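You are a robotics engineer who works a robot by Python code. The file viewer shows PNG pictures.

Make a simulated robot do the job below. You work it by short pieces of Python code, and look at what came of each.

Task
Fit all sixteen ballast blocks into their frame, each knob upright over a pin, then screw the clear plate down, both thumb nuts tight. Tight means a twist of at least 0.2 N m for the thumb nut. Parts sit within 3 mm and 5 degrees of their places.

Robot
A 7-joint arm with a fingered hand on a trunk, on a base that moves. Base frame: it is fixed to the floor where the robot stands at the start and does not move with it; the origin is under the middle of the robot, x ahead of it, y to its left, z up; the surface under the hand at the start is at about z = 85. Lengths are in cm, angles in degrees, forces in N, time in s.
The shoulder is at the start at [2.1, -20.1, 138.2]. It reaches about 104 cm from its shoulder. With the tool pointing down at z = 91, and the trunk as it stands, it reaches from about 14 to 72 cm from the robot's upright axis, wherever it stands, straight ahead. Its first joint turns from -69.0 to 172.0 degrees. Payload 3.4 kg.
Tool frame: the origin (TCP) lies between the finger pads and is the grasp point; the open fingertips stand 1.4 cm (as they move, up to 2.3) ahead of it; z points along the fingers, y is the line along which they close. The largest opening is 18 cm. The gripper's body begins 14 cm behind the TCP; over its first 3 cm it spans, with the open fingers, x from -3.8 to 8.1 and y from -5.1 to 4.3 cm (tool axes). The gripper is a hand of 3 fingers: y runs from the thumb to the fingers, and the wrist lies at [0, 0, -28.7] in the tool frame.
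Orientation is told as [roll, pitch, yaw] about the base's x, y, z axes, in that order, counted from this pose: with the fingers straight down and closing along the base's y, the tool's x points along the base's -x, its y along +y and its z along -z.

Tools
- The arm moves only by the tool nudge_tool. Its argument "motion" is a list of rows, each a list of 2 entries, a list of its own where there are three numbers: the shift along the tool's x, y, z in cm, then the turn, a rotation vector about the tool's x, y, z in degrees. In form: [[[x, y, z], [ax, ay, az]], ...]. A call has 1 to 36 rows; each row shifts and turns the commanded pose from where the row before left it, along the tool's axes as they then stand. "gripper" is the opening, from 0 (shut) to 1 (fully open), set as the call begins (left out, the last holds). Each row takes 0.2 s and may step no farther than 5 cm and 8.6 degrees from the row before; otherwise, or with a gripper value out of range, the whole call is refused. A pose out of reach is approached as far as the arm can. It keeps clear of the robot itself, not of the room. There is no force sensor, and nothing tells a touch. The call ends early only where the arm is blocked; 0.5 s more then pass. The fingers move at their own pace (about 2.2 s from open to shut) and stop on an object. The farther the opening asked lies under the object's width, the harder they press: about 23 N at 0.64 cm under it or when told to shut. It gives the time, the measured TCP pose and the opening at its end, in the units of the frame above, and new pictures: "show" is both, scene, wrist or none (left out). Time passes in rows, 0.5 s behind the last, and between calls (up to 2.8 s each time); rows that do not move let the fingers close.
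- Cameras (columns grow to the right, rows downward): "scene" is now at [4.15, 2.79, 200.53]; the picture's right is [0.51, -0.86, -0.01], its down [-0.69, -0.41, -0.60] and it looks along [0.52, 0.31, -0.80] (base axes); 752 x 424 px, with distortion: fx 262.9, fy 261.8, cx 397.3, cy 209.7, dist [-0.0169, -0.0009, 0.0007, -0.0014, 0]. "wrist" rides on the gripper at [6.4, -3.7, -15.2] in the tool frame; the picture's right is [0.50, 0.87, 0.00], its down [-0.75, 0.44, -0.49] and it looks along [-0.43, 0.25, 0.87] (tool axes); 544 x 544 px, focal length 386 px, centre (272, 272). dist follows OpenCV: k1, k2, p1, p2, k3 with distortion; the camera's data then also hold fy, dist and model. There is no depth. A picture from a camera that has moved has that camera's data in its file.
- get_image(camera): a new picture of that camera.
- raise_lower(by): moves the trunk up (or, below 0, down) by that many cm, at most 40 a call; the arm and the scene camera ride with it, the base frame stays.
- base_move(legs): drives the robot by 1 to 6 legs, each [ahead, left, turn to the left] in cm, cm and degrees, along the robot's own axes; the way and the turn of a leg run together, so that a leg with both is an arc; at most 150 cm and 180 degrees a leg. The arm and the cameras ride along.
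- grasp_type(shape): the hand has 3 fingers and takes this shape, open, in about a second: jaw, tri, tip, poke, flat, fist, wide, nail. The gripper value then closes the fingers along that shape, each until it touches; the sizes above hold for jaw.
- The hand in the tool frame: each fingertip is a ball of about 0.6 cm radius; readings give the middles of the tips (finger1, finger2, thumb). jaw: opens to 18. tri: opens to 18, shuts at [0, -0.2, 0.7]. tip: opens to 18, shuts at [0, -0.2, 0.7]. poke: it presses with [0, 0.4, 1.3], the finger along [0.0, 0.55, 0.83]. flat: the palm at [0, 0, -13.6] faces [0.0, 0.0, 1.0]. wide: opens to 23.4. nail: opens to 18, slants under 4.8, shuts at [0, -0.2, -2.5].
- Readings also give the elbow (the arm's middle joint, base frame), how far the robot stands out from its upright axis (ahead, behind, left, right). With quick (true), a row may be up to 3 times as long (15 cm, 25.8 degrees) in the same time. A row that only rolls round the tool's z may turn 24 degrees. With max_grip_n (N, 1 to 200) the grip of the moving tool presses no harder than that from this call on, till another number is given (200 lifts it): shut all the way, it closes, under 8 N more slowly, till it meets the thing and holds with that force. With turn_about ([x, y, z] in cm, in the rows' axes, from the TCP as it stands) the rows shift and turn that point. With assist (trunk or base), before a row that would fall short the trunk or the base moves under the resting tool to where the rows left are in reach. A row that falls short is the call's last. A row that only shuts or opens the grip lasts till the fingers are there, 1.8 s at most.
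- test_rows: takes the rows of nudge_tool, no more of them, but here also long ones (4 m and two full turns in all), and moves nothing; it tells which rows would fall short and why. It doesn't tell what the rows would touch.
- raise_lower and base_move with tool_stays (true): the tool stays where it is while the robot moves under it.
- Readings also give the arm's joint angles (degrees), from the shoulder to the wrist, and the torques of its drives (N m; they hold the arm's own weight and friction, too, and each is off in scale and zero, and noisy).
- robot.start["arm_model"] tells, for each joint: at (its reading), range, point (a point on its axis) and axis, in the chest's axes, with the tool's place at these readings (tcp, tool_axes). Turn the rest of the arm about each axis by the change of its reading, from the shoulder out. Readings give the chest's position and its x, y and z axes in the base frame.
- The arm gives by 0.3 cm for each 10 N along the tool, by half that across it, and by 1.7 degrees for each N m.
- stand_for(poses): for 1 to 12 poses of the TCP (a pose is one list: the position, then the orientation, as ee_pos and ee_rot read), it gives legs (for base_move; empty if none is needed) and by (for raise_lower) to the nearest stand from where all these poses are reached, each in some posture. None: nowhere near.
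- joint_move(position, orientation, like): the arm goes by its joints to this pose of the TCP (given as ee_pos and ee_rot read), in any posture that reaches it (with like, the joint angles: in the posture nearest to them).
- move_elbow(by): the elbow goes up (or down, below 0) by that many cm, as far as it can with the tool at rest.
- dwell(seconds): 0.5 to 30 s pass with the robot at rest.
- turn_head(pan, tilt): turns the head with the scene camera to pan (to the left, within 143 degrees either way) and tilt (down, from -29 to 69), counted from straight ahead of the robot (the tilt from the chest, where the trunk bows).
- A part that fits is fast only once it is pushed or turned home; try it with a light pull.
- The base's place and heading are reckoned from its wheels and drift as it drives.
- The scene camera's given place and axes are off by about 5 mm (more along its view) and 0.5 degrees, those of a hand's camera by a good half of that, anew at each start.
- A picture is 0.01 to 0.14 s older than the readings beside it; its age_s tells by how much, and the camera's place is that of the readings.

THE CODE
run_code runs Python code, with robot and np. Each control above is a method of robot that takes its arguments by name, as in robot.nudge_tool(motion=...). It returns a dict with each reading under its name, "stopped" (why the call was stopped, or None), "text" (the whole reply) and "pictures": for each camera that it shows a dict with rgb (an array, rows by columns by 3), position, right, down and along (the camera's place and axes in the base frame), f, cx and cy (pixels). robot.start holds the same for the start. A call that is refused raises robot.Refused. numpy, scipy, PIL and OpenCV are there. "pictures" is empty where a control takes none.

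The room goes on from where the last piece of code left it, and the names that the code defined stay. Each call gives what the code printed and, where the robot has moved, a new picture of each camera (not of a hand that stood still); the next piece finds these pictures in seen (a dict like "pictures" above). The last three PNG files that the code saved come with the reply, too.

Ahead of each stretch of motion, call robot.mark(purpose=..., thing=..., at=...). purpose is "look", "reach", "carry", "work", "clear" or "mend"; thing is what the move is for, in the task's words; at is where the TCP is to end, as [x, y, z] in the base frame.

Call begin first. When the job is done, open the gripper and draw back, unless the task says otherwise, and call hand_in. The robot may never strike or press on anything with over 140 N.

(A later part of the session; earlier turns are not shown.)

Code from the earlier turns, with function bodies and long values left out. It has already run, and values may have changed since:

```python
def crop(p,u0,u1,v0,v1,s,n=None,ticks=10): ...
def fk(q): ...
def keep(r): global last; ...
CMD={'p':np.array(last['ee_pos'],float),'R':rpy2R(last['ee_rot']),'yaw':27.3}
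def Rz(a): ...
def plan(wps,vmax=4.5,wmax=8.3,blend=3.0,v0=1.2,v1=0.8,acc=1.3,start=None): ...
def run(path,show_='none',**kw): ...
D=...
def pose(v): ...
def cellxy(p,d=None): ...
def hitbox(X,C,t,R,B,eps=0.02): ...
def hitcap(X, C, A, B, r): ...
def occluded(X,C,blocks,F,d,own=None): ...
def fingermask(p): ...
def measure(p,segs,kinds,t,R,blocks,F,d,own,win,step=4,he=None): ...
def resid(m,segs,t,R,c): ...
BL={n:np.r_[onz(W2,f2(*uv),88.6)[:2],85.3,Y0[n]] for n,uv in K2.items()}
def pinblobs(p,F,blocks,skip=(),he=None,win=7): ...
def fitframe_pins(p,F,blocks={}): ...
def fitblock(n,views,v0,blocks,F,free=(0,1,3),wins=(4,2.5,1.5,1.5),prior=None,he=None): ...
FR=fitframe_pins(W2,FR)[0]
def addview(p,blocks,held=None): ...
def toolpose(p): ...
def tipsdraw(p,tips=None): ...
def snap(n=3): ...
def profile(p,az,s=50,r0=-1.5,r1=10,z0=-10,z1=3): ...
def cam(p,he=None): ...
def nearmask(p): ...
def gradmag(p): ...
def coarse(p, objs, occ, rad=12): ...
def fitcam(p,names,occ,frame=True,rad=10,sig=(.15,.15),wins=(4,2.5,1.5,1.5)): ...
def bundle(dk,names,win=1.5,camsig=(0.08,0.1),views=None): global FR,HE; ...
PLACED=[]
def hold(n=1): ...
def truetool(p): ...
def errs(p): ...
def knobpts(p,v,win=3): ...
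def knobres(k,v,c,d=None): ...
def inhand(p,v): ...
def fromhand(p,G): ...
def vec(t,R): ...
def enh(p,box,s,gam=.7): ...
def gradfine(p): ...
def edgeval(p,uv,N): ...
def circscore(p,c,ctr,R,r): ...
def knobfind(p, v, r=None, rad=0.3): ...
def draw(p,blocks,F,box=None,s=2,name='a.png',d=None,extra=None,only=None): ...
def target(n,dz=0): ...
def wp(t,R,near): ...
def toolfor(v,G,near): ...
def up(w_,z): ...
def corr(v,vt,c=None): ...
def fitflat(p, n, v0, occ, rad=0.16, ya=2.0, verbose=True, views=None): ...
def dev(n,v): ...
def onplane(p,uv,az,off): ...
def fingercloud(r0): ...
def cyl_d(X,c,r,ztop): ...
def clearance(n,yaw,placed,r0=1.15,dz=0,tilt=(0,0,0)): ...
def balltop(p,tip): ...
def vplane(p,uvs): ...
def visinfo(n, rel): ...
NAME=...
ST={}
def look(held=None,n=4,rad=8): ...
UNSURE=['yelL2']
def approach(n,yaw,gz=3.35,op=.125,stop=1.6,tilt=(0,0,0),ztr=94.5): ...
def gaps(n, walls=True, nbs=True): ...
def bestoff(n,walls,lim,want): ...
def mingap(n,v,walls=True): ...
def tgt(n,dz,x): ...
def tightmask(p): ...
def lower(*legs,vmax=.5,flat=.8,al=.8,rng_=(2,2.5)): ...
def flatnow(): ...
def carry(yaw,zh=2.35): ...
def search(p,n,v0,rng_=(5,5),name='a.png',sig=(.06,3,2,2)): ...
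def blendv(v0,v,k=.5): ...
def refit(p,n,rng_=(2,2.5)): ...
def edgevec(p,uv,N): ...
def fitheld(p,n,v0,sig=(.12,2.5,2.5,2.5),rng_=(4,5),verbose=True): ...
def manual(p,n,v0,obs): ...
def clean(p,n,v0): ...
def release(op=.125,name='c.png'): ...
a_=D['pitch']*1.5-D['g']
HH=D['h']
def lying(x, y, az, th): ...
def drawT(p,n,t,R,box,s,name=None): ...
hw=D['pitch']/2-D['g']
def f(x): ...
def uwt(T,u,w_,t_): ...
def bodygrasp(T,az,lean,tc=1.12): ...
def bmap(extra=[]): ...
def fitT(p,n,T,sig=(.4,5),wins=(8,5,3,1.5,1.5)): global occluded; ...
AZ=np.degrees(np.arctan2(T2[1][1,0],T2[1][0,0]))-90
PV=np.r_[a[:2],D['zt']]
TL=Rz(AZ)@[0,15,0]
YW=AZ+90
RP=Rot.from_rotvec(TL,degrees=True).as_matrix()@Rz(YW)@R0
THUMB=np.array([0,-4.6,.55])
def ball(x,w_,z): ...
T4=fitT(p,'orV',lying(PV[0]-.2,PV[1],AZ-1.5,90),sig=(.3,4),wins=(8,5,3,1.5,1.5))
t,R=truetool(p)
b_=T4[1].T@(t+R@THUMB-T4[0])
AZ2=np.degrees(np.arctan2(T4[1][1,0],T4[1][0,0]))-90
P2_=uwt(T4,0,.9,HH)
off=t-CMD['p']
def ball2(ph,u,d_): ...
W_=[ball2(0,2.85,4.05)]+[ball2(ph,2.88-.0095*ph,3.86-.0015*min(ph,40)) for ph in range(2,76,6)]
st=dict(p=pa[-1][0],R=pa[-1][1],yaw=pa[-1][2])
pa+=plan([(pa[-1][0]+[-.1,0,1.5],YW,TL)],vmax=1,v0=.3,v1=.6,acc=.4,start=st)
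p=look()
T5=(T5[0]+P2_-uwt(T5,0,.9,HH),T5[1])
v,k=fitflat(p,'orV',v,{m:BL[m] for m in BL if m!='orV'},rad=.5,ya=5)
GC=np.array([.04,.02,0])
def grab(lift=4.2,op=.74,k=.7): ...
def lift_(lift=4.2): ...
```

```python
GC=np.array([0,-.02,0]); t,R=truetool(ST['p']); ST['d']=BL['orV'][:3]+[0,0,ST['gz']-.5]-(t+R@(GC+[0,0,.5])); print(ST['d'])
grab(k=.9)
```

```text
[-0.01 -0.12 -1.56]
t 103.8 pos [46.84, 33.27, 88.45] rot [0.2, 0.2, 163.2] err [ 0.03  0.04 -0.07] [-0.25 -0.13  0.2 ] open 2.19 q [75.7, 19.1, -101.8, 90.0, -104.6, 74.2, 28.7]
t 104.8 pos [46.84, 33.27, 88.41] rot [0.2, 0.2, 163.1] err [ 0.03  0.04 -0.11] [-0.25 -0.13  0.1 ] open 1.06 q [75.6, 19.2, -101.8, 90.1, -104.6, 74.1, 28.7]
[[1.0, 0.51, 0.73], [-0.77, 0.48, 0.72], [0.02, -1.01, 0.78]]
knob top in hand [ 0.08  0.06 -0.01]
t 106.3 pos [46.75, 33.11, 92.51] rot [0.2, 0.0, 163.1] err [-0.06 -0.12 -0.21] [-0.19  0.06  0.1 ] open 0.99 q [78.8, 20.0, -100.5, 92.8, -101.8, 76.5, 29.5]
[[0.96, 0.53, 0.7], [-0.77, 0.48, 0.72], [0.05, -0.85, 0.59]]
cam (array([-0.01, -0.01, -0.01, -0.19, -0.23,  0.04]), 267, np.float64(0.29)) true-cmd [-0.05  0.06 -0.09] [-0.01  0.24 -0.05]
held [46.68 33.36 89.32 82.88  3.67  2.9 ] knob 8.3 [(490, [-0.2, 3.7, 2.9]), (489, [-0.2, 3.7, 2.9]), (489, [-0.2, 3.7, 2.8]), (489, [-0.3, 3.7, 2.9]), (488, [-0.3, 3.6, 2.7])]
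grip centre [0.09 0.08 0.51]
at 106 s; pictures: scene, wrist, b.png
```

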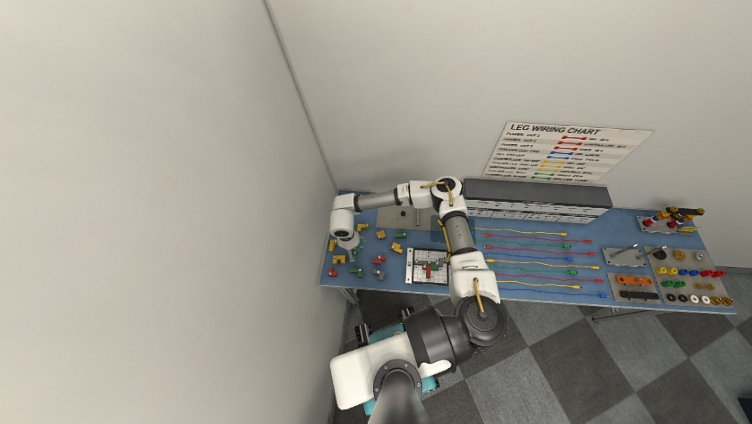

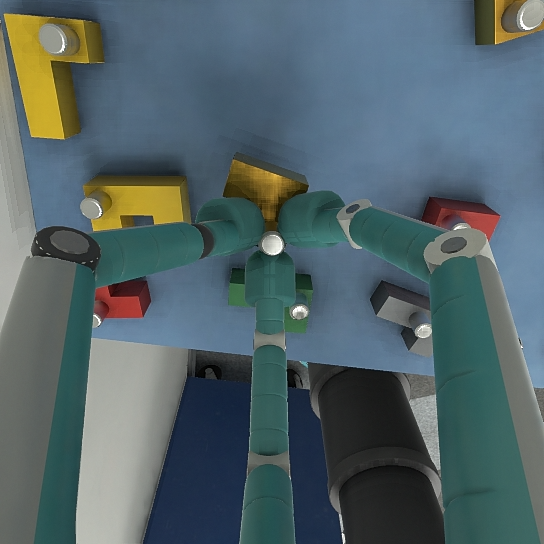

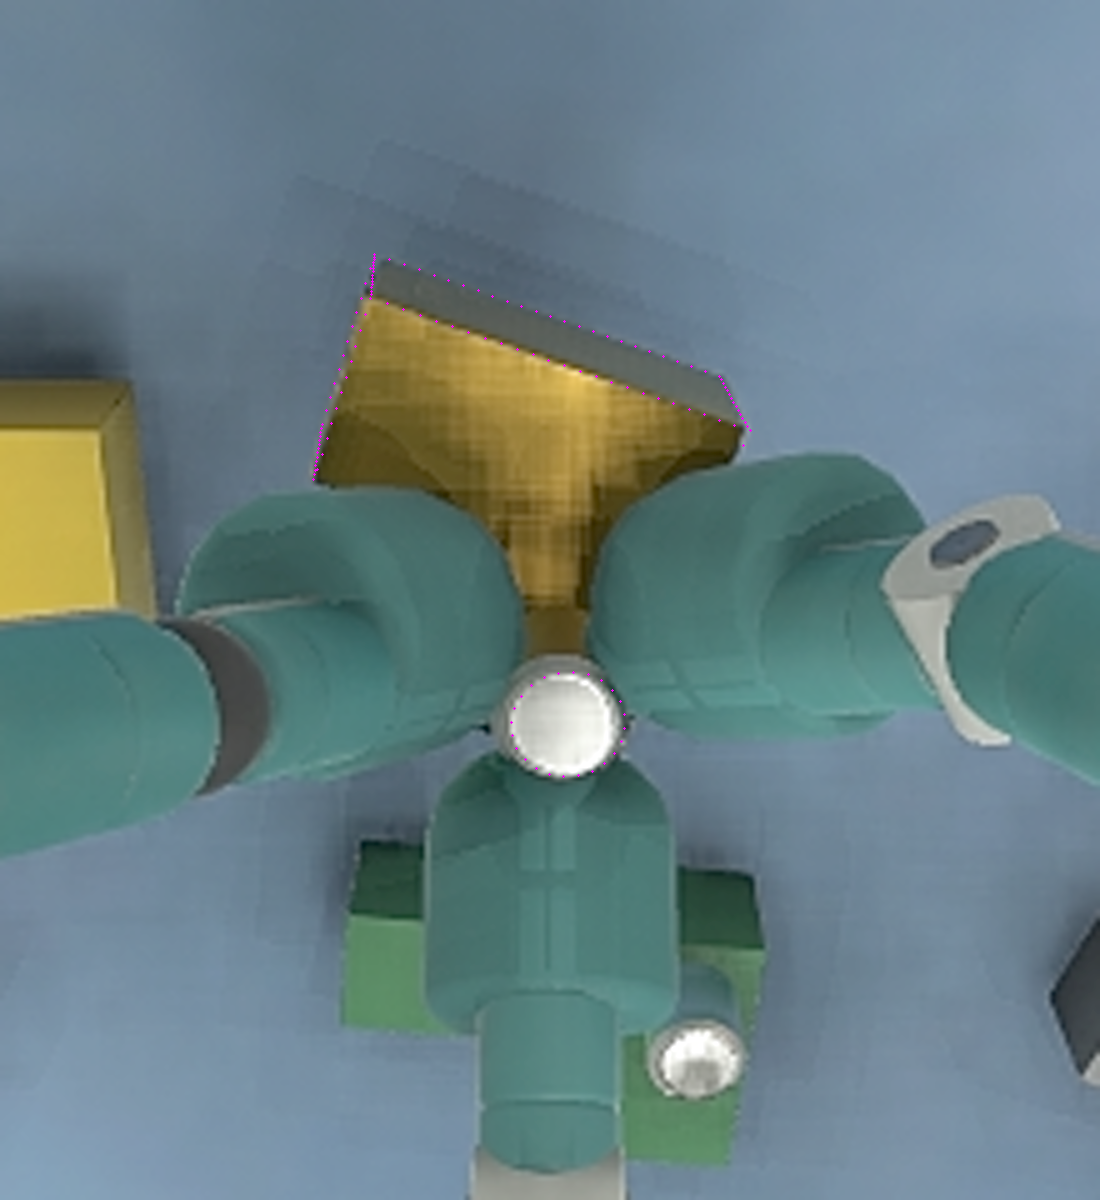

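```python
def carry(yaw,zh=2.4):
    n=ST['n']; x,g=bestoff(n,False,.16,.17); x2,g2=bestoff(n,True,.07,.1); ST.update(x=x,x2=x2); print('entry',x,round(g,3),'final',x2,round(g2,3))
    h=toolfor(tgt(n,zh,x),ST['G'],yaw); c=wp(CMD['p'],CMD['R'],CMD['yaw']); d_=h[0]-c[0]; zt=95.9
    print('hand',h,'finger room',round(clearance(n,h[1],PLACED,1.12,ST['gz']-3.3,h[2]),2))
    a=(np.r_[c[0][:2]+d_[:2]/np.linalg.norm(d_[:2])*1.0,zt],c[1]+np.clip(h[1]-c[1],-4,4),c[2])
    r=run(plan([a,up(h,zt),h],blend=2,vmax=4,v0=.8,v1=.35,acc=.9)); print(r['fingertips'])
    p=look(n); ST['p']=p; refit(p,n,(4,3.75))
carry(85)
```

```text
entry [-0.04 -0.16 -0.23] 0.186 final [-0.   -0.03 -0.15] 0.052
hand (array([47.25, -4.79, 91.68]), np.float64(84.59291865428979), array([-3.34,  3.07,  0.  ])) finger room 0.29
t 110.0 pos [47.38, -4.99, 91.57] rot [2.8, 4.0, 84.6] err [ 0.13 -0.2  -0.11] [-0.38  0.1  -0.08] open 1.08 q [71.5, 78.4, -101.7, 126.0, -109.5, 72.9, 84.4]
[[0.9, 0.6, 0.63], [-0.84, 0.44, 0.67], [0.05, -0.85, 0.59]]
cam (array([-0.  ,  0.  , -0.01,  0.03,  0.03, -0.06]), 842, np.float64(0.21)) true-cmd [ 0.1  -0.07 -0.1 ] [-0.38  0.08 -0.07]
pred [ 0.04 -0.26  2.3  -0.3  -0.38  0.08]
held [47.29 -4.92 88.26  3.87  0.87  0.14] knob 6.5 [(341, [-0.6, 1.3, 0.1]), (331, [-1.0, -3.1, -0.2]), (329, [-1.0, -3.5, 0.1]), (315, [-1.6, 1.7, 0.1]), (313, [-1.7, -1.4, -0.0])]
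dev [ 0.11 -0.19  2.28 -0.9   0.87  0.14] {'greyS': 0.049, 'greenZ': 0.239, 'wall': -0.14} grip centre [0.07 0.02 0.53]
use [ 0.07 -0.23  2.29 -0.6   0.24  0.11] {'greyS': 0.088, 'greenZ': 0.278, 'wall': -0.161}
at 110 s; pictures: scene, wrist, a.png
```

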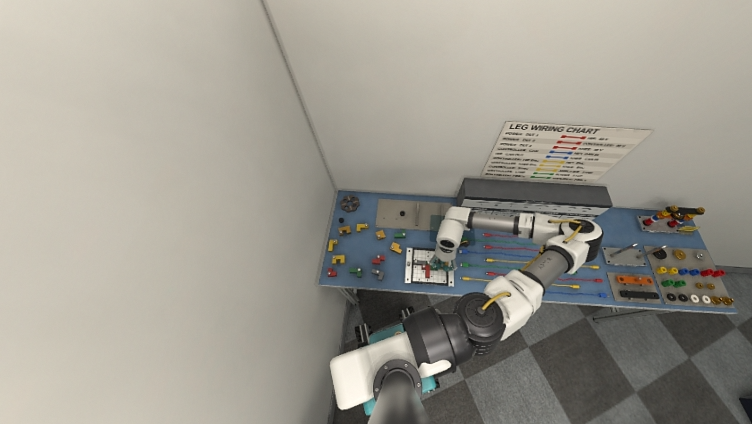

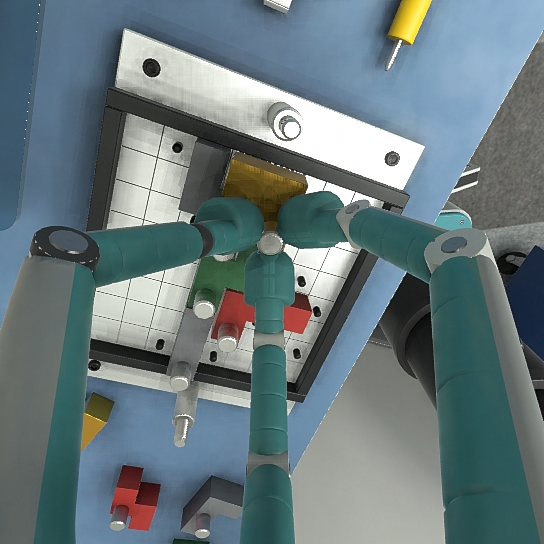

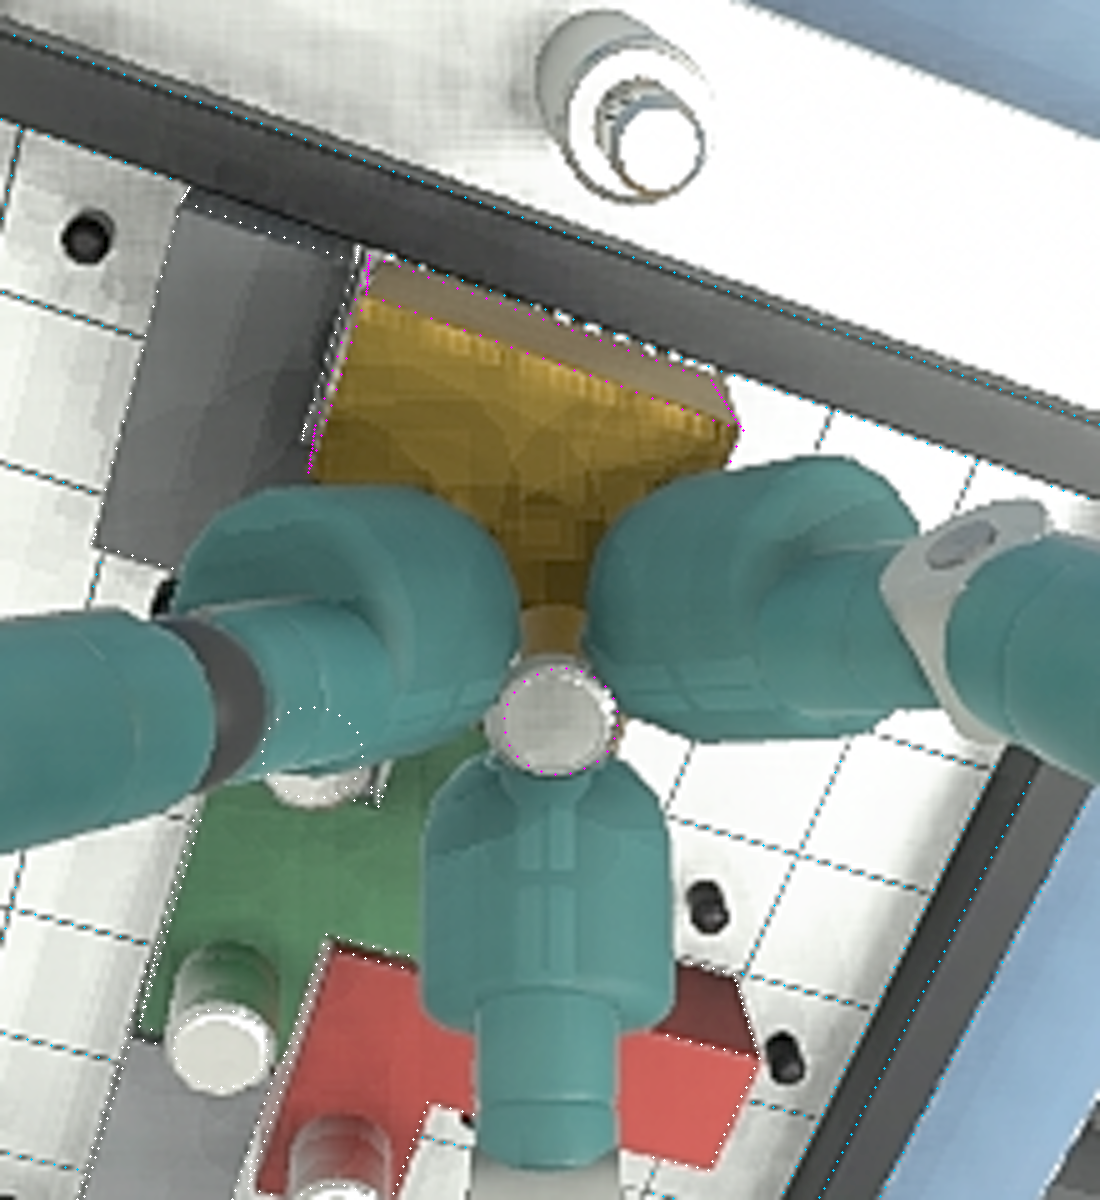

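```python
lower((2.1,[-.04,-.17,-.2]),(1.7,[-.04,-.15,-.2]),(1.28,[0,-.01,-.15]),al=.6,vmax=.4)
```

```text
t 111.3 pos [47.27, -4.54, 90.46] rot [2.7, 3.9, 85.1] err [ 0.07  0.07 -0.16] [-0.29 -0.02 -0.03] open 1.11 q [72.6, 77.1, -104.7, 125.0, -110.3, 71.2, 84.7]
cam (array([ 0.01,  0.05, -0.09, -0.05,  0.02,  0.04]), 895, np.float64(0.22)) true-cmd [ 0.12  0.02 -0.05] [-0.27  0.19 -0.04]
pred [ 0.06  0.06  1.29 -0.12  0.35  0.23]
held [47.24 -4.74 87.3   4.99 -0.72  1.22] knob 6.4 [(574, [0.3, -1.1, 1.0]), (574, [0.5, -1.0, 1.5]), (574, [0.4, -1.2, 1.0]), (571, [0.7, -1.3, 1.2]), (569, [0.2, -1.1, 0.3])]
dev [ 0.08 -0.01  1.33  0.22 -0.72  1.22] {'greyS': 0.012, 'greenZ': 0.069, 'wall': 0.084} grip centre [ 0.08 -0.02  0.48]
use [ 0.07  0.02  1.31  0.05 -0.18  0.72] {'greyS': -0.011, 'greenZ': 0.035, 'wall': 0.118}
at 111 s; pictures: scene, wrist, a.png
```

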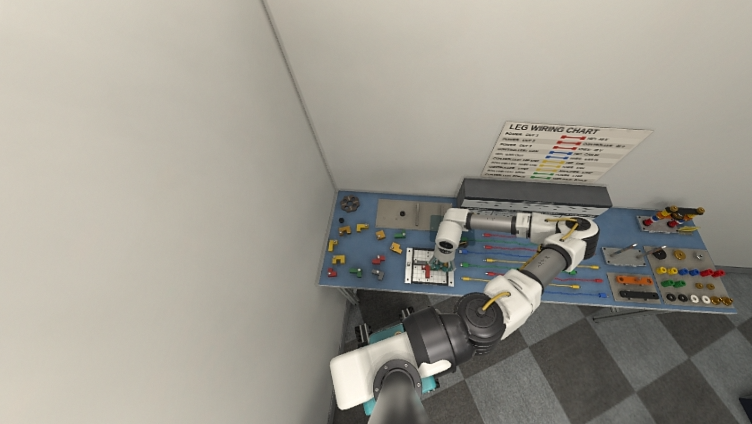

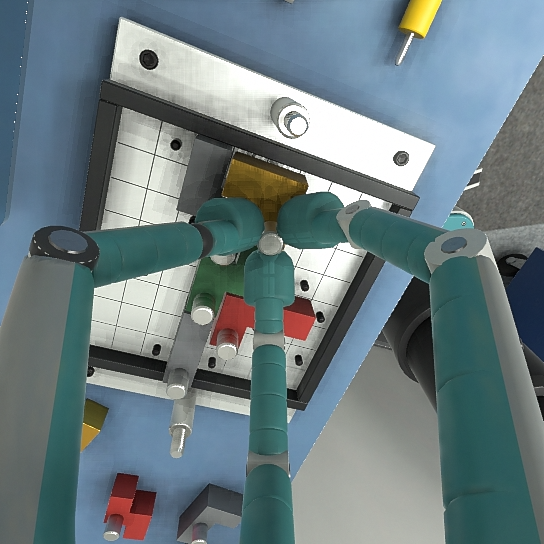

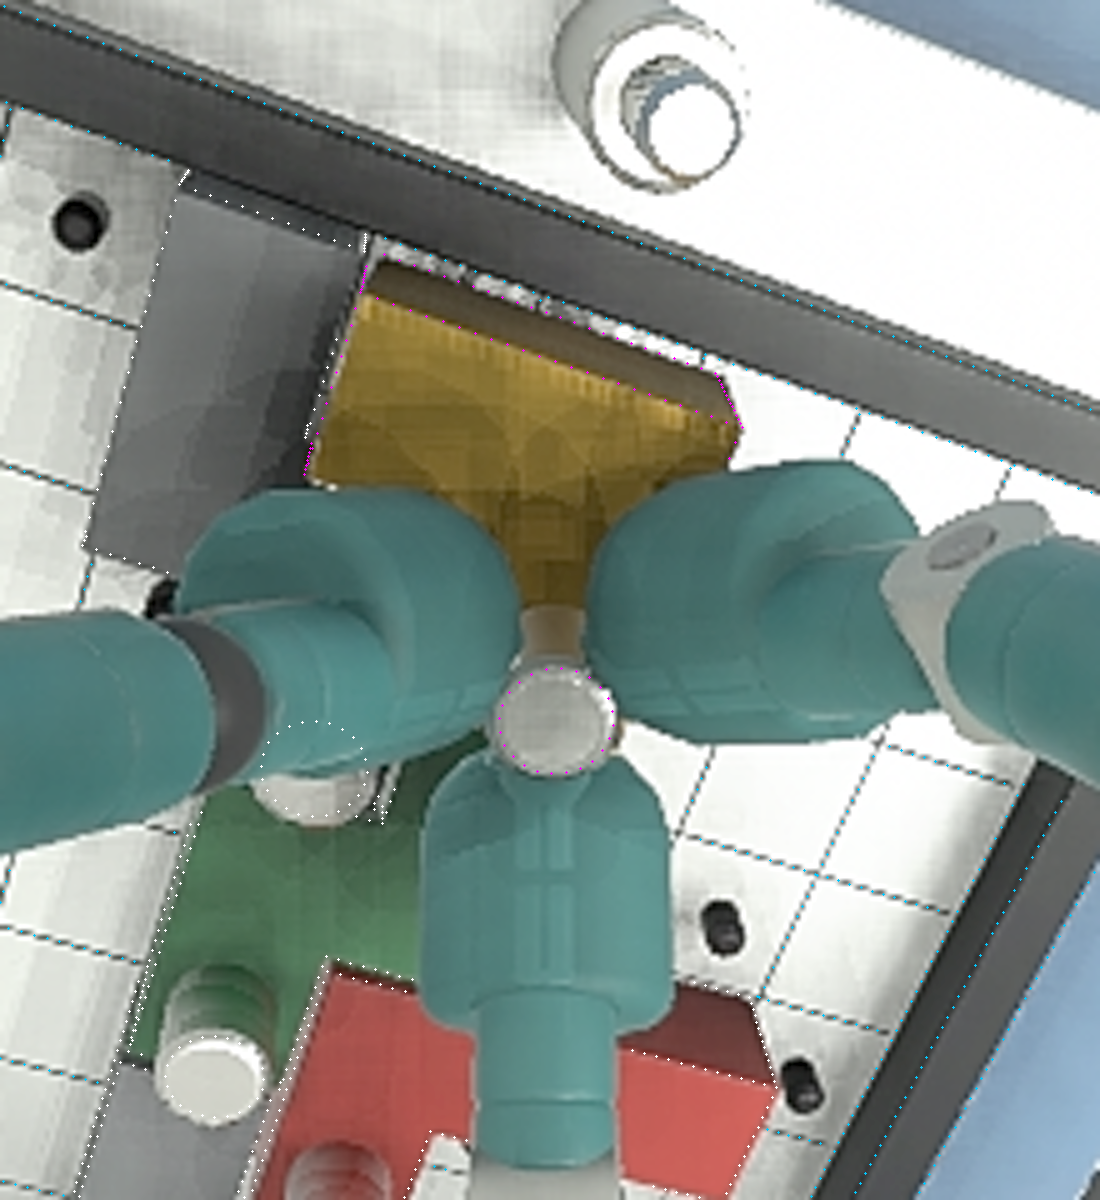

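```python
def seated():
    d_=dev(ST['n'],ST['v']); ok=d_[2]<.2 and np.hypot(*d_[4:])<2.6; print('seated' if ok else 'NOT SEATED'); return ok
lower((1.,[.04,0,0]),(0.03,[.04,-.01,0]),vmax=.4,flat=1.2)
if seated():
    release(); approach('redS',36,gz=3.4)
```

```text
t 112.6 pos [47.17, -4.55, 89.27] rot [2.7, 3.9, 85.1] err [-0.03  0.09 -0.06] [-0.29 -0.02  0.02] open 1.05 q [71.3, 76.2, -105.2, 124.0, -111.6, 69.9, 85.0]
cam (array([-0.05, -0.15,  0.04, -0.01, -0.07, -0.05]), 942, np.float64(0.25)) true-cmd [ 0.02  0.02 -0.04] [-0.3   0.15  0.03]
pred [-0.03  0.    0.03  0.07 -0.21  0.69]
held [47.16 -4.72 86.    4.57 -0.16  0.08] knob 6.8 [(408, [-0.3, 0.0, -0.6]), (407, [-0.1, -0.8, -0.7]), (407, [-0.2, -0.7, -0.7]), (407, [-0.1, -0.1, -0.7]), (406, [-0.1, 0.1, -0.6])]
dev [ 0.    0.02  0.03 -0.2  -0.16  0.08] {'greyS': 0.008, 'greenZ': 0.04, 'wall': 0.101} grip centre [0.07 0.02 0.5 ]
use [-0.01  0.01  0.03 -0.06 -0.19  0.38] {'greyS': 0.009, 'greenZ': 0.049, 'wall': 0.101}
seated
flat [-0.02  0.03  0.    0.89] 77 {'greyS': -0.055, 'greenZ': 0.026, 'wall': 0.111}
t 113.8 pos [47.2, -4.56, 89.28] rot [2.7, 3.9, 85.1] err [ 0.    0.08 -0.05] [-0.29 -0.02  0.02] open 2.06 q [71.3, 76.2, -105.1, 123.9, -111.5, 69.9, 85.0]
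cam (array([-0.06, -0.15,  0.03, -0.02, -0.05, -0.05]), 936, np.float64(0.24)) true-cmd [ 0.06  0.01 -0.03] [-0.33  0.18  0.02]
placed [ 0.02 -0.05  0.    1.59] 76 {'greyS': -0.007, 'greenZ': 0.096, 'wall': 0.021}
t 116.7 pos [47.91, 23.1, 90.04] rot [0.2, 0.1, 36.3] err [ 0.06  0.15 -0.14] [0.1 0.2 0.3] open 2.4 q [71.9, 35.4, -96.5, 105.5, -109.4, 78.0, 154.1]
cam (array([ 0.15, -0.06, -0.04, -0.03,  0.11, -0.01]), 505, np.float64(0.23)) true-cmd [-0.05  0.22 -0.08] [0.22 0.14 0.29]
block moved by [ 0.   -0.01  0.   -0.25] 185
to go [ 0.05 -0.23 -1.52]
at 117 s; pictures: scene, wrist, c.png, a.png
```

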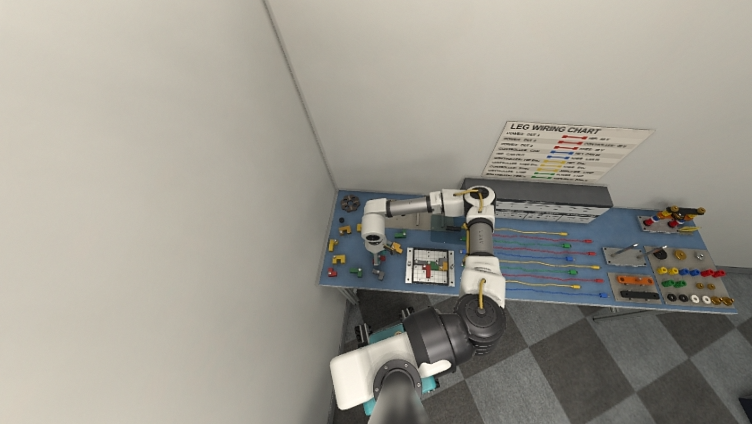

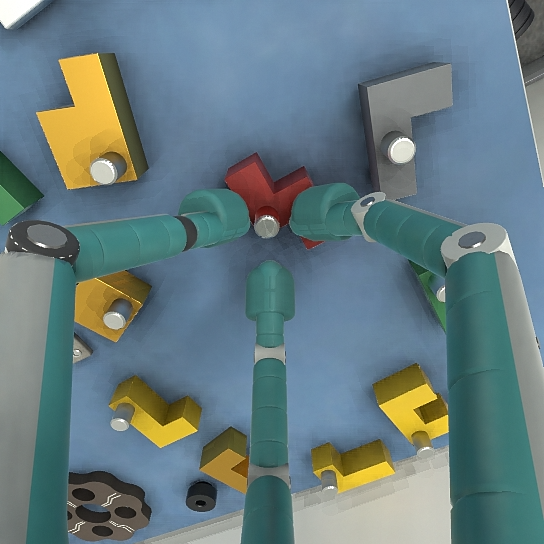

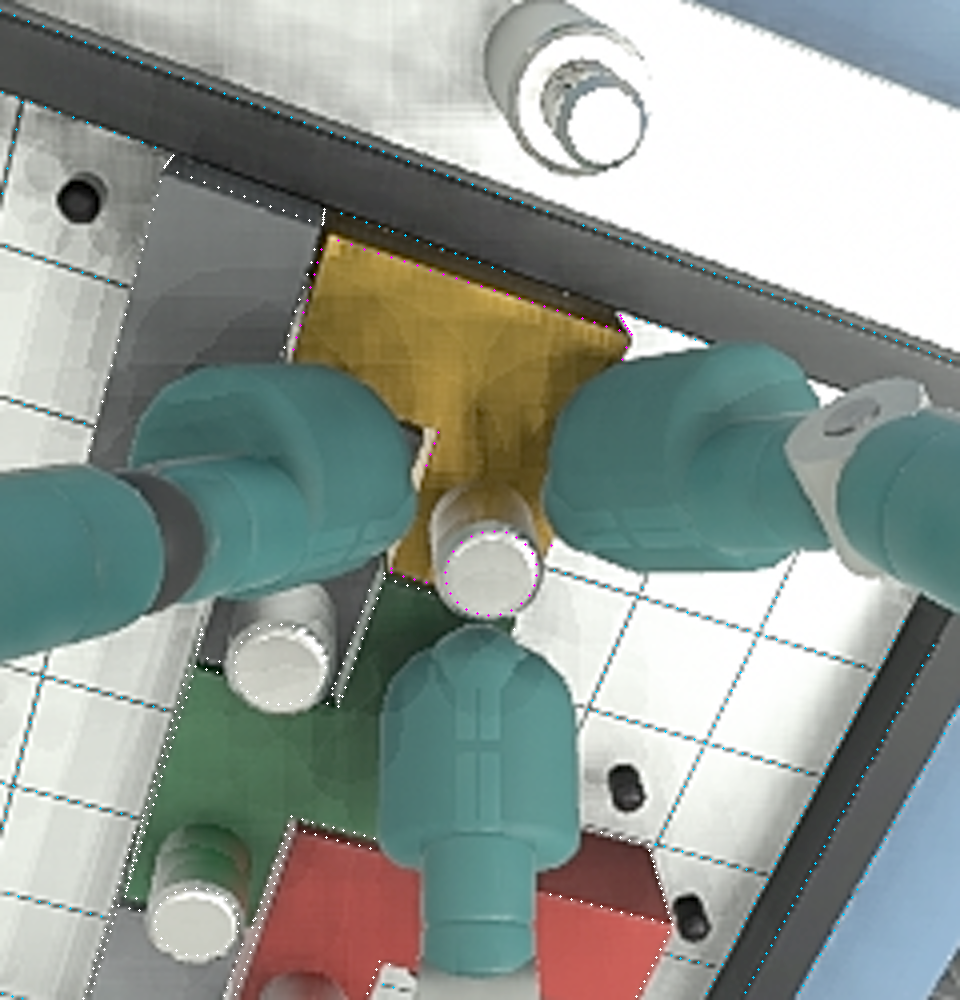

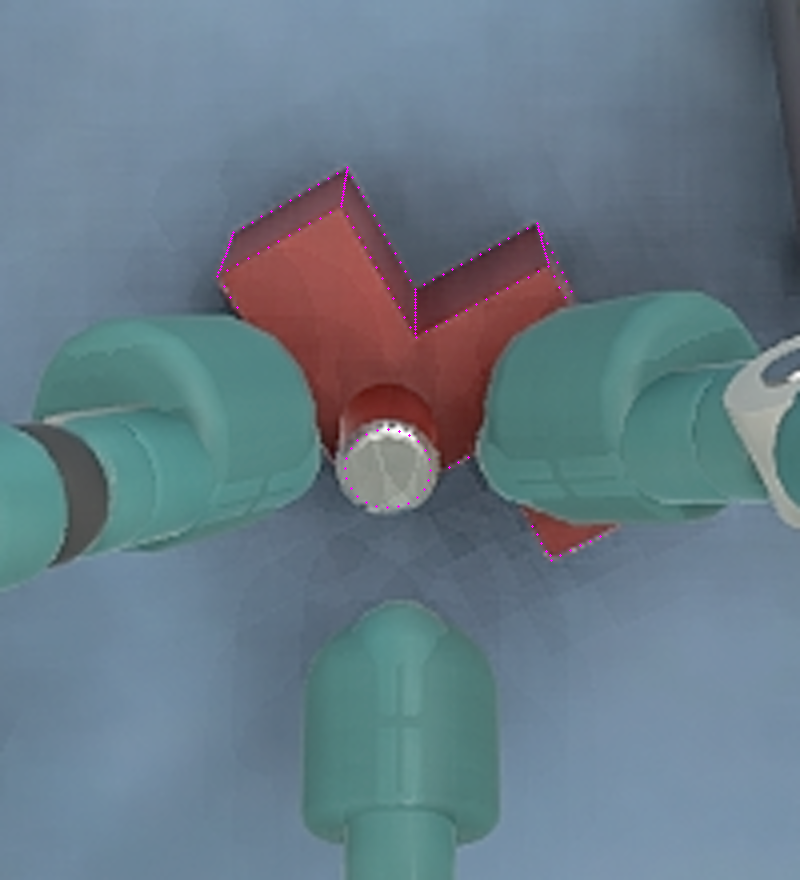

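```python
if grab(k=.75) and last['opening']>.7: carry(215)
```

```text
t 117.9 pos [47.89, 22.86, 88.67] rot [0.3, 0.0, 36.3] err [-0.    0.09  0.01] [0.24 0.18 0.3 ] open 2.4 q [70.6, 35.4, -97.0, 104.5, -110.6, 76.8, 153.7]
t 119.2 pos [47.91, 22.85, 88.62] rot [0.3, 0.0, 36.3] err [ 0.02  0.08 -0.04] [0.24 0.18 0.3 ] open 1.11 q [70.6, 35.4, -97.0, 104.5, -110.7, 76.8, 153.7]
[[0.89, 0.49, 0.6], [-0.83, 0.38, 0.69], [0.04, -0.9, 0.59]]
knob top in hand [0.05 0.03 0.09]
t 120.7 pos [47.92, 22.67, 92.75] rot [0.3, 0.0, 36.3] err [ 0.03 -0.1  -0.11] [0.24 0.18 0.3 ] open 1.05 q [74.4, 36.4, -95.7, 107.7, -107.0, 79.8, 154.6]
[[0.89, 0.49, 0.6], [-0.83, 0.38, 0.69], [0.04, -0.9, 0.59]]
cam (array([-0.06, -0.04,  0.02, -0.13,  0.1 , -0.05]), 439, np.float64(0.21)) true-cmd [ 0.04  0.15 -0.05] [0.29 0.11 0.25]
held [47.97 22.87 89.48  4.78 -0.26 -2.26] knob 6.0 [(568, [-0.5, -0.3, -2.3]), (565, [-0.8, -0.4, -2.6]), (563, [-1.3, -1.0, -2.8]), (561, [-0.7, -0.8, -1.9]), (561, [-1.0, -0.7, -3.2])]
grip centre [0.08 0.02 0.44]
entry [0.16 0.02 0.03] 0.173 final [0.07 0.   0.04] 0.082
hand (array([50.67, -2.63, 91.71]), np.float64(216.27122621008698), array([-0.56, -2.38,  0.  ])) finger room -0.06
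t 126.5 pos [50.75, -2.56, 91.63] rot [1.9, 1.4, -143.6] err [ 0.08  0.07 -0.08] [-0.15  0.13  0.1 ] open 1.09 q [83.6, 75.9, -113.0, 125.2, -112.1, 68.1, -44.4]
[[0.89, 0.49, 0.6], [-0.83, 0.38, 0.69], [0.04, -0.9, 0.59]]
cam (array([ 0.13,  0.08,  0.01, -0.01,  0.23,  0.08]), 1039, np.float64(0.23)) true-cmd [0.17 0.02 0.  ] [-0.17 -0.07  0.04]
pred [ 0.34  0.02  2.4   0.07 -0.17 -0.07]
held [  50.97   -2.59   88.41 -174.71    0.23   -0.75] knob 6.0 [(549, [0.5, 0.4, -0.7]), (549, [0.2, 0.5, -0.3]), (548, [0.4, 0.3, -0.8]), (548, [0.5, 0.7, -0.8]), (543, [0.5, 0.6, -0.7])]
dev [ 0.36  0.01  2.44  0.52  0.23 -0.75] {'greyS': 0.185, 'greenZ': 0.395} grip centre [0.07 0.03 0.4 ]
use [ 0.35  0.02  2.42  0.3   0.04 -0.41] {'greyS': 0.19, 'greenZ': 0.392}
at 126 s; pictures: scene, wrist, b.png, a.png
```

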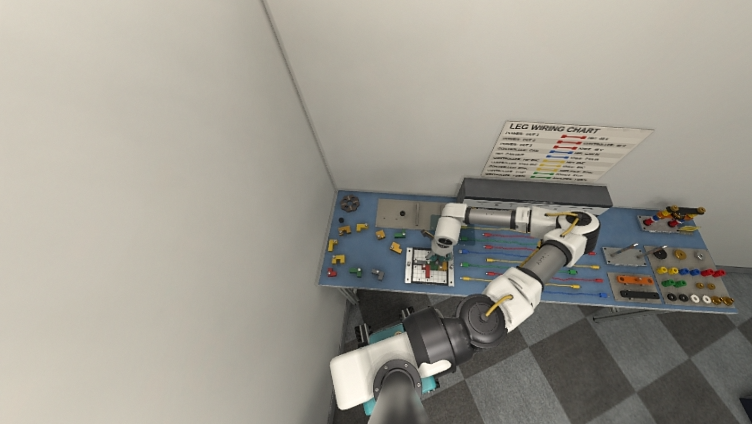

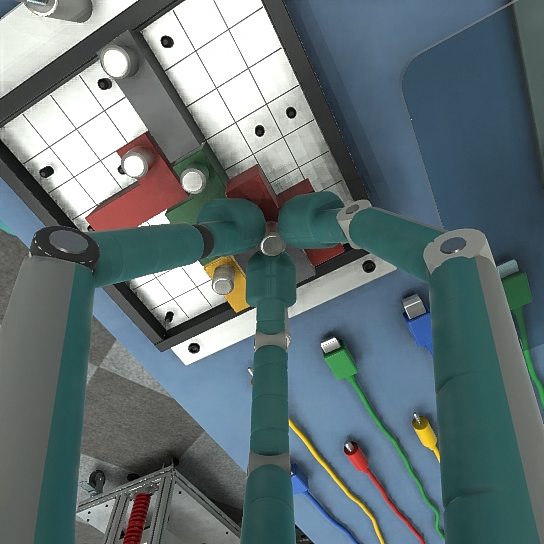

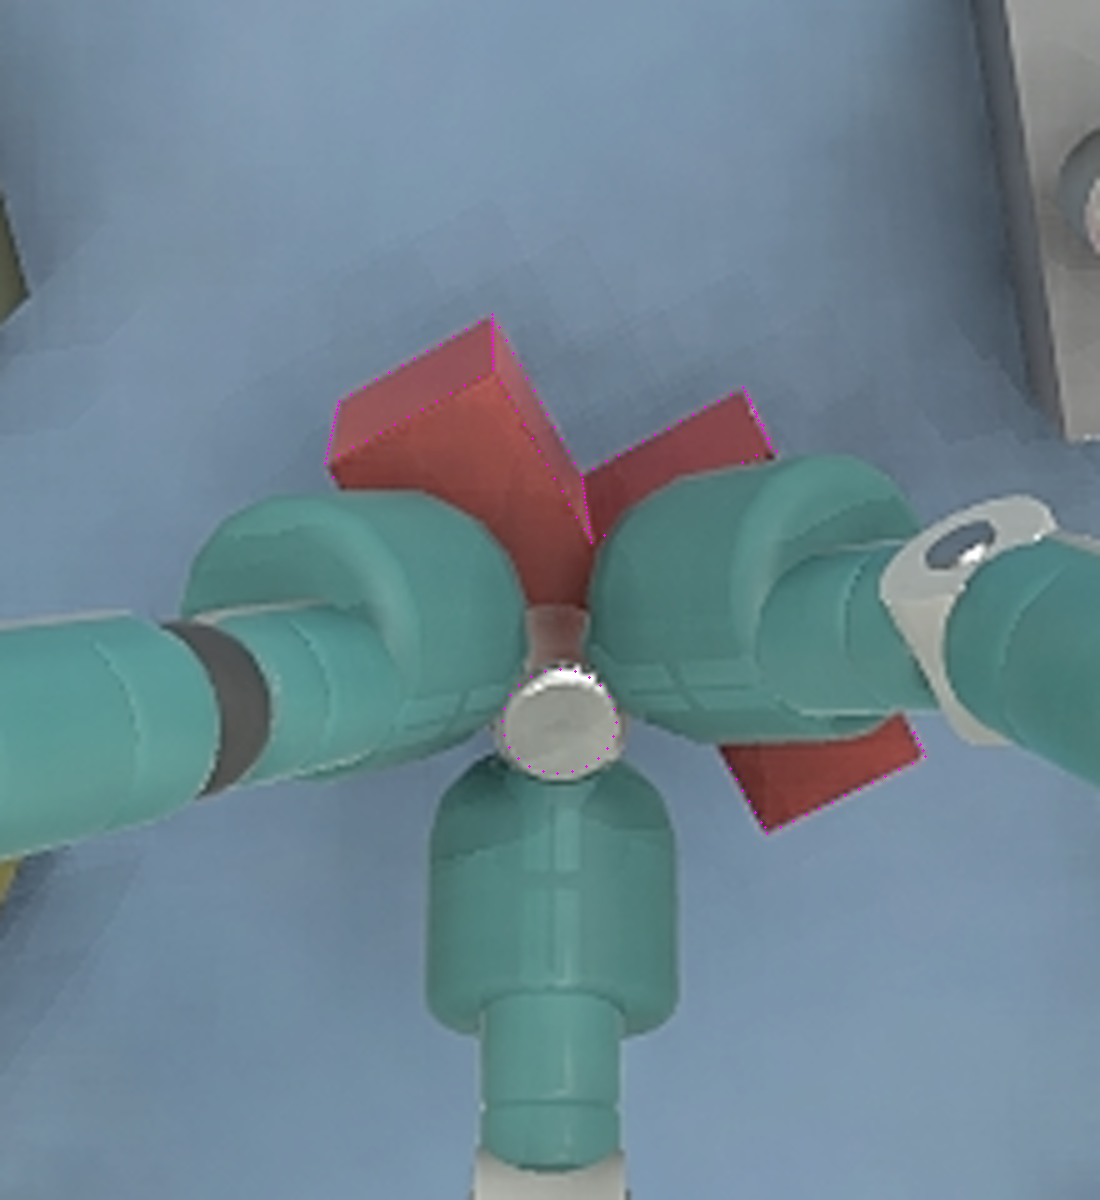

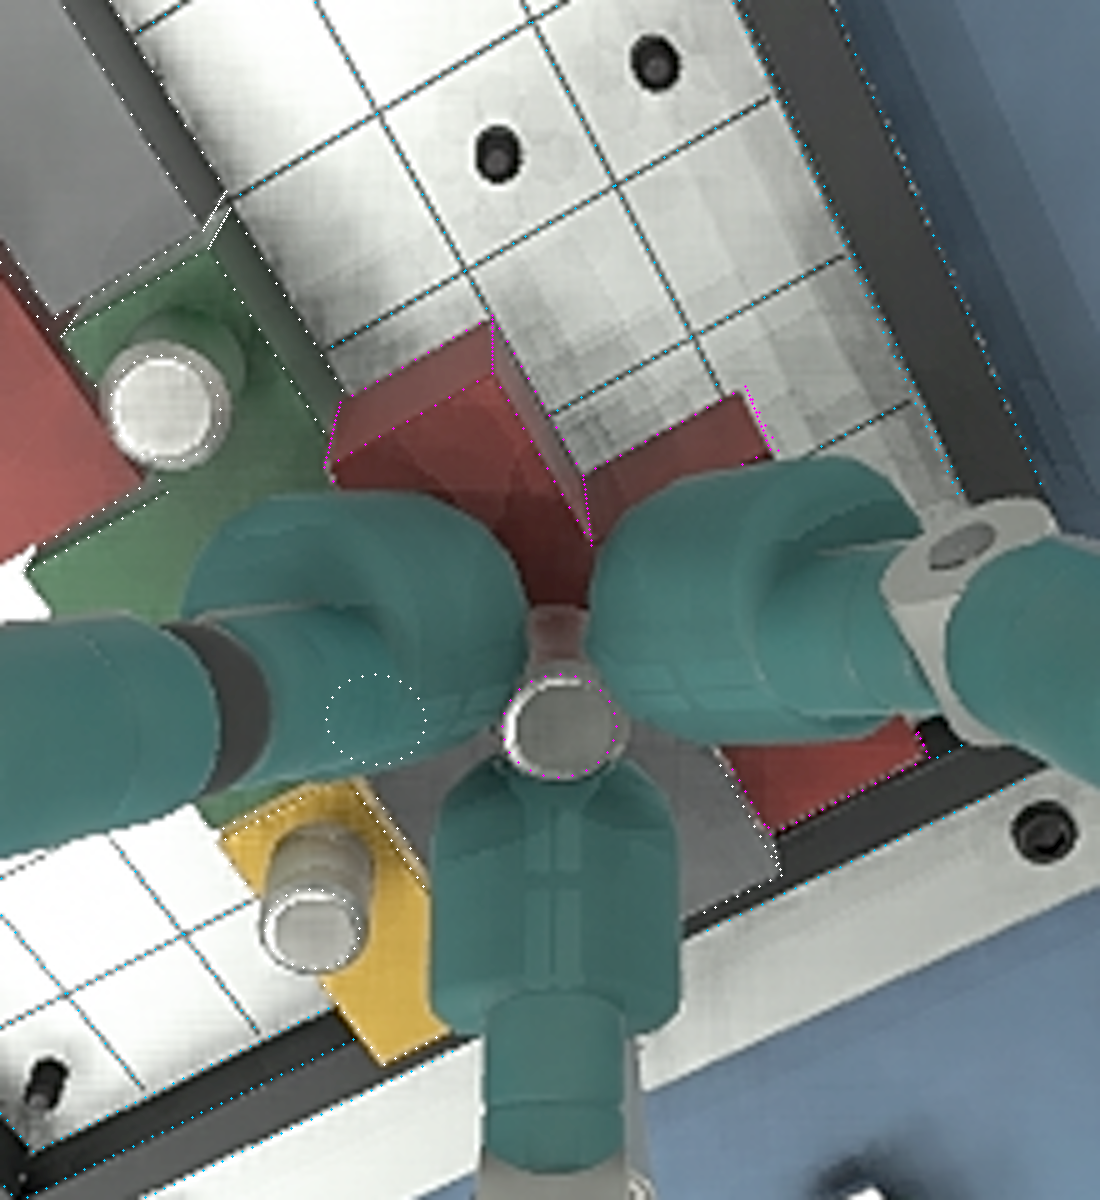

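```python
lower((2.1,[.2,.05,0]),(1.7,[.18,.05,0]),(.8,[.03,0,0]),al=.6,vmax=.45)
```

```text
t 128.0 pos [50.54, -2.74, 90.07] rot [2.0, 1.3, -143.7] err [ 0.12 -0.08 -0.02] [-0.29  0.15  0.3 ] open 1.09 q [84.3, 74.6, -116.5, 124.4, -113.7, 65.6, -43.0]
cam (array([0.09, 0.1 , 0.05, 0.02, 0.02, 0.05]), 1057, np.float64(0.2)) true-cmd [ 0.15 -0.05  0.02] [-0.17 -0.06  0.32]
pred [ 0.07 -0.06  0.81  0.28  0.03 -0.4 ]
held [  50.72   -2.7    86.77 -174.88    0.12   -1.03] knob 6.2 [(566, [0.1, 0.1, -0.6]), (566, [-0.2, 0.1, -0.5]), (566, [-0.0, 0.1, -0.4]), (565, [0.1, 0.2, -0.4]), (565, [0.1, 0.0, -0.8])]
dev [ 0.1  -0.08  0.8   0.35  0.12 -1.03] {'greyS': 0.095, 'greenZ': 0.136} grip centre [0.06 0.04 0.43]
use [ 0.08 -0.07  0.81  0.31  0.08 -0.71] {'greyS': 0.092, 'greenZ': 0.123}
at 128 s; pictures: scene, wrist, a.png
```

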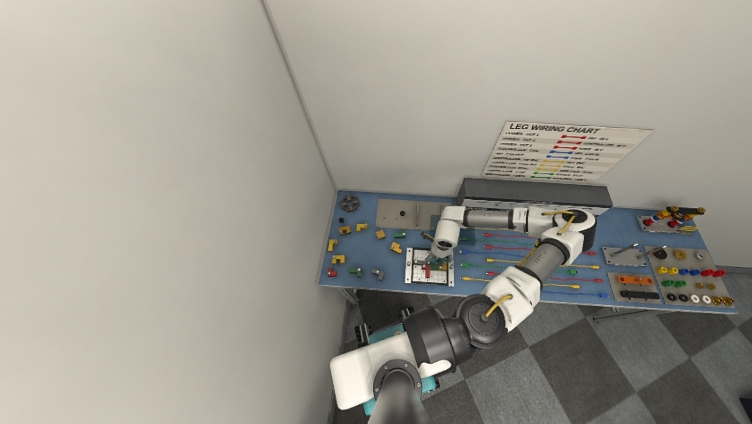

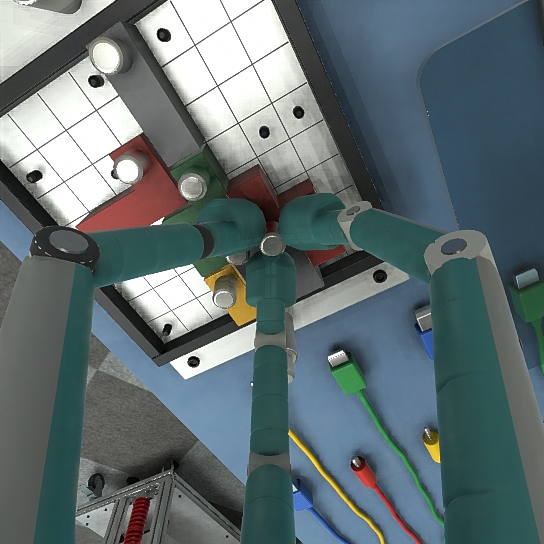

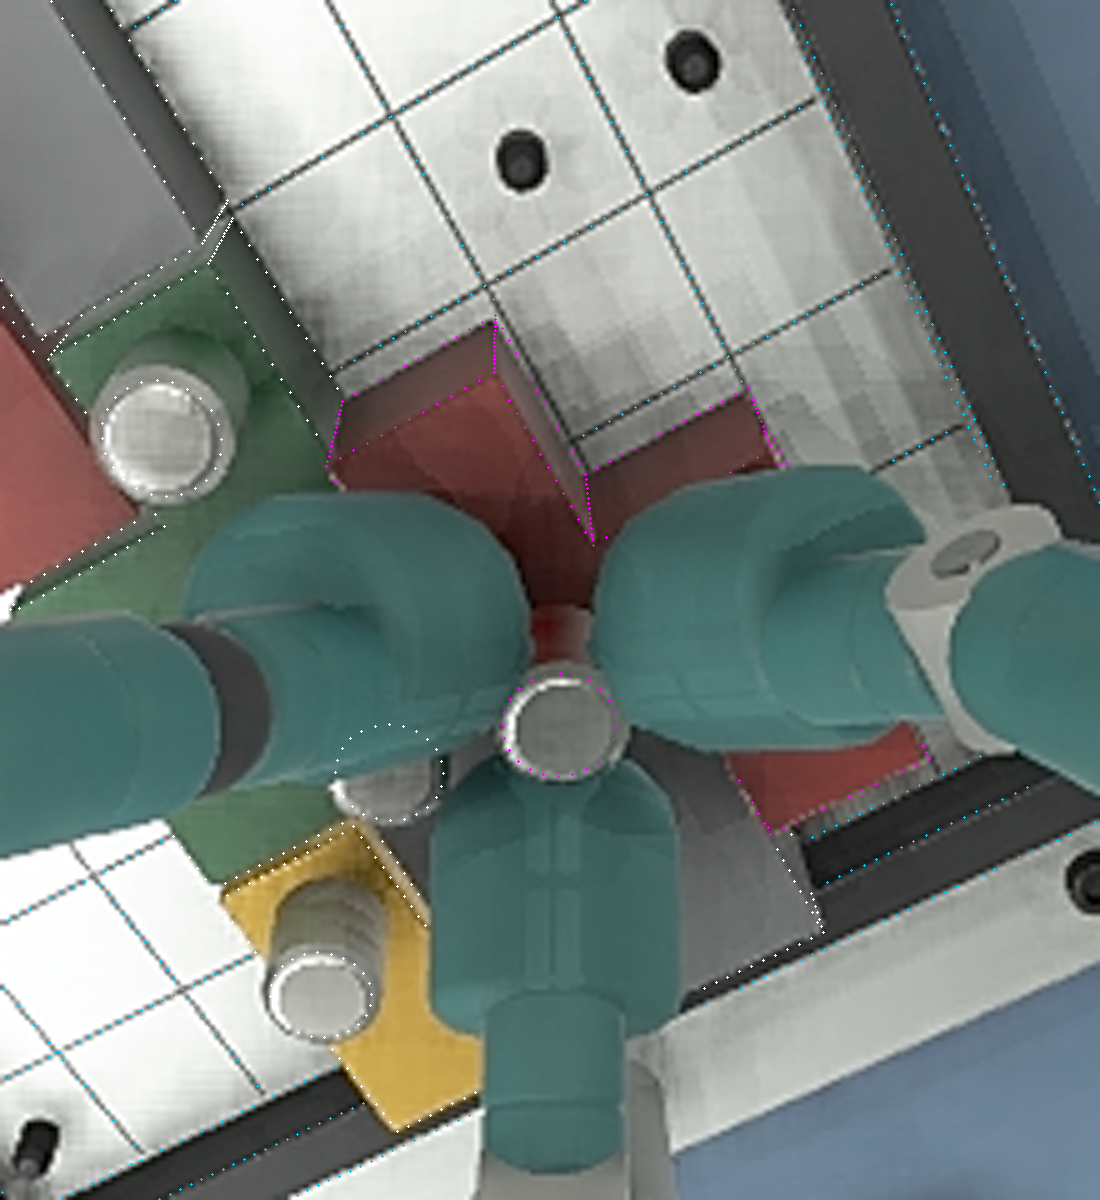

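```python
lower((.55,[.02,0,0]),(0.03,[.01,0,0]),vmax=.35,flat=1.2,al=.9)
if seated():
    release(op=.115); approach('orP',244,gz=3.3)
```

```text
t 129.0 pos [50.5, -2.7, 89.39] rot [1.9, 1.3, -144.1] err [ 0.14 -0.1   0.08] [-0.2   0.21  0.21] open 1.09 q [83.3, 74.0, -116.7, 123.7, -114.4, 64.7, -42.1]
cam (array([-0.03,  0.12, -0.04,  0.04,  0.01,  0.01]), 1043, np.float64(0.21)) true-cmd [ 0.12 -0.06  0.01] [-0.08  0.05  0.16]
pred [-0.01 -0.01  0.03 -0.16  0.15 -0.61]
held [  50.71   -2.64   85.98 -175.27    0.74   -3.07] knob 6.6 [(568, [0.1, 0.6, -2.5]), (568, [0.1, 0.7, -2.5]), (567, [0.0, 0.5, -2.3]), (567, [0.2, 0.2, -2.5]), (567, [0.2, 0.3, -2.9])]
dev [ 0.1  -0.02  0.   -0.04  0.74 -3.06] {'greyS': 0.113, 'greenZ': 0.145} grip centre [0.04 0.04 0.46]
use [ 0.09 -0.02  0.01 -0.05  0.68 -2.82] {'greyS': 0.102, 'greenZ': 0.135}
NOT SEATED
at 129 s; pictures: scene, wrist, a.png
```

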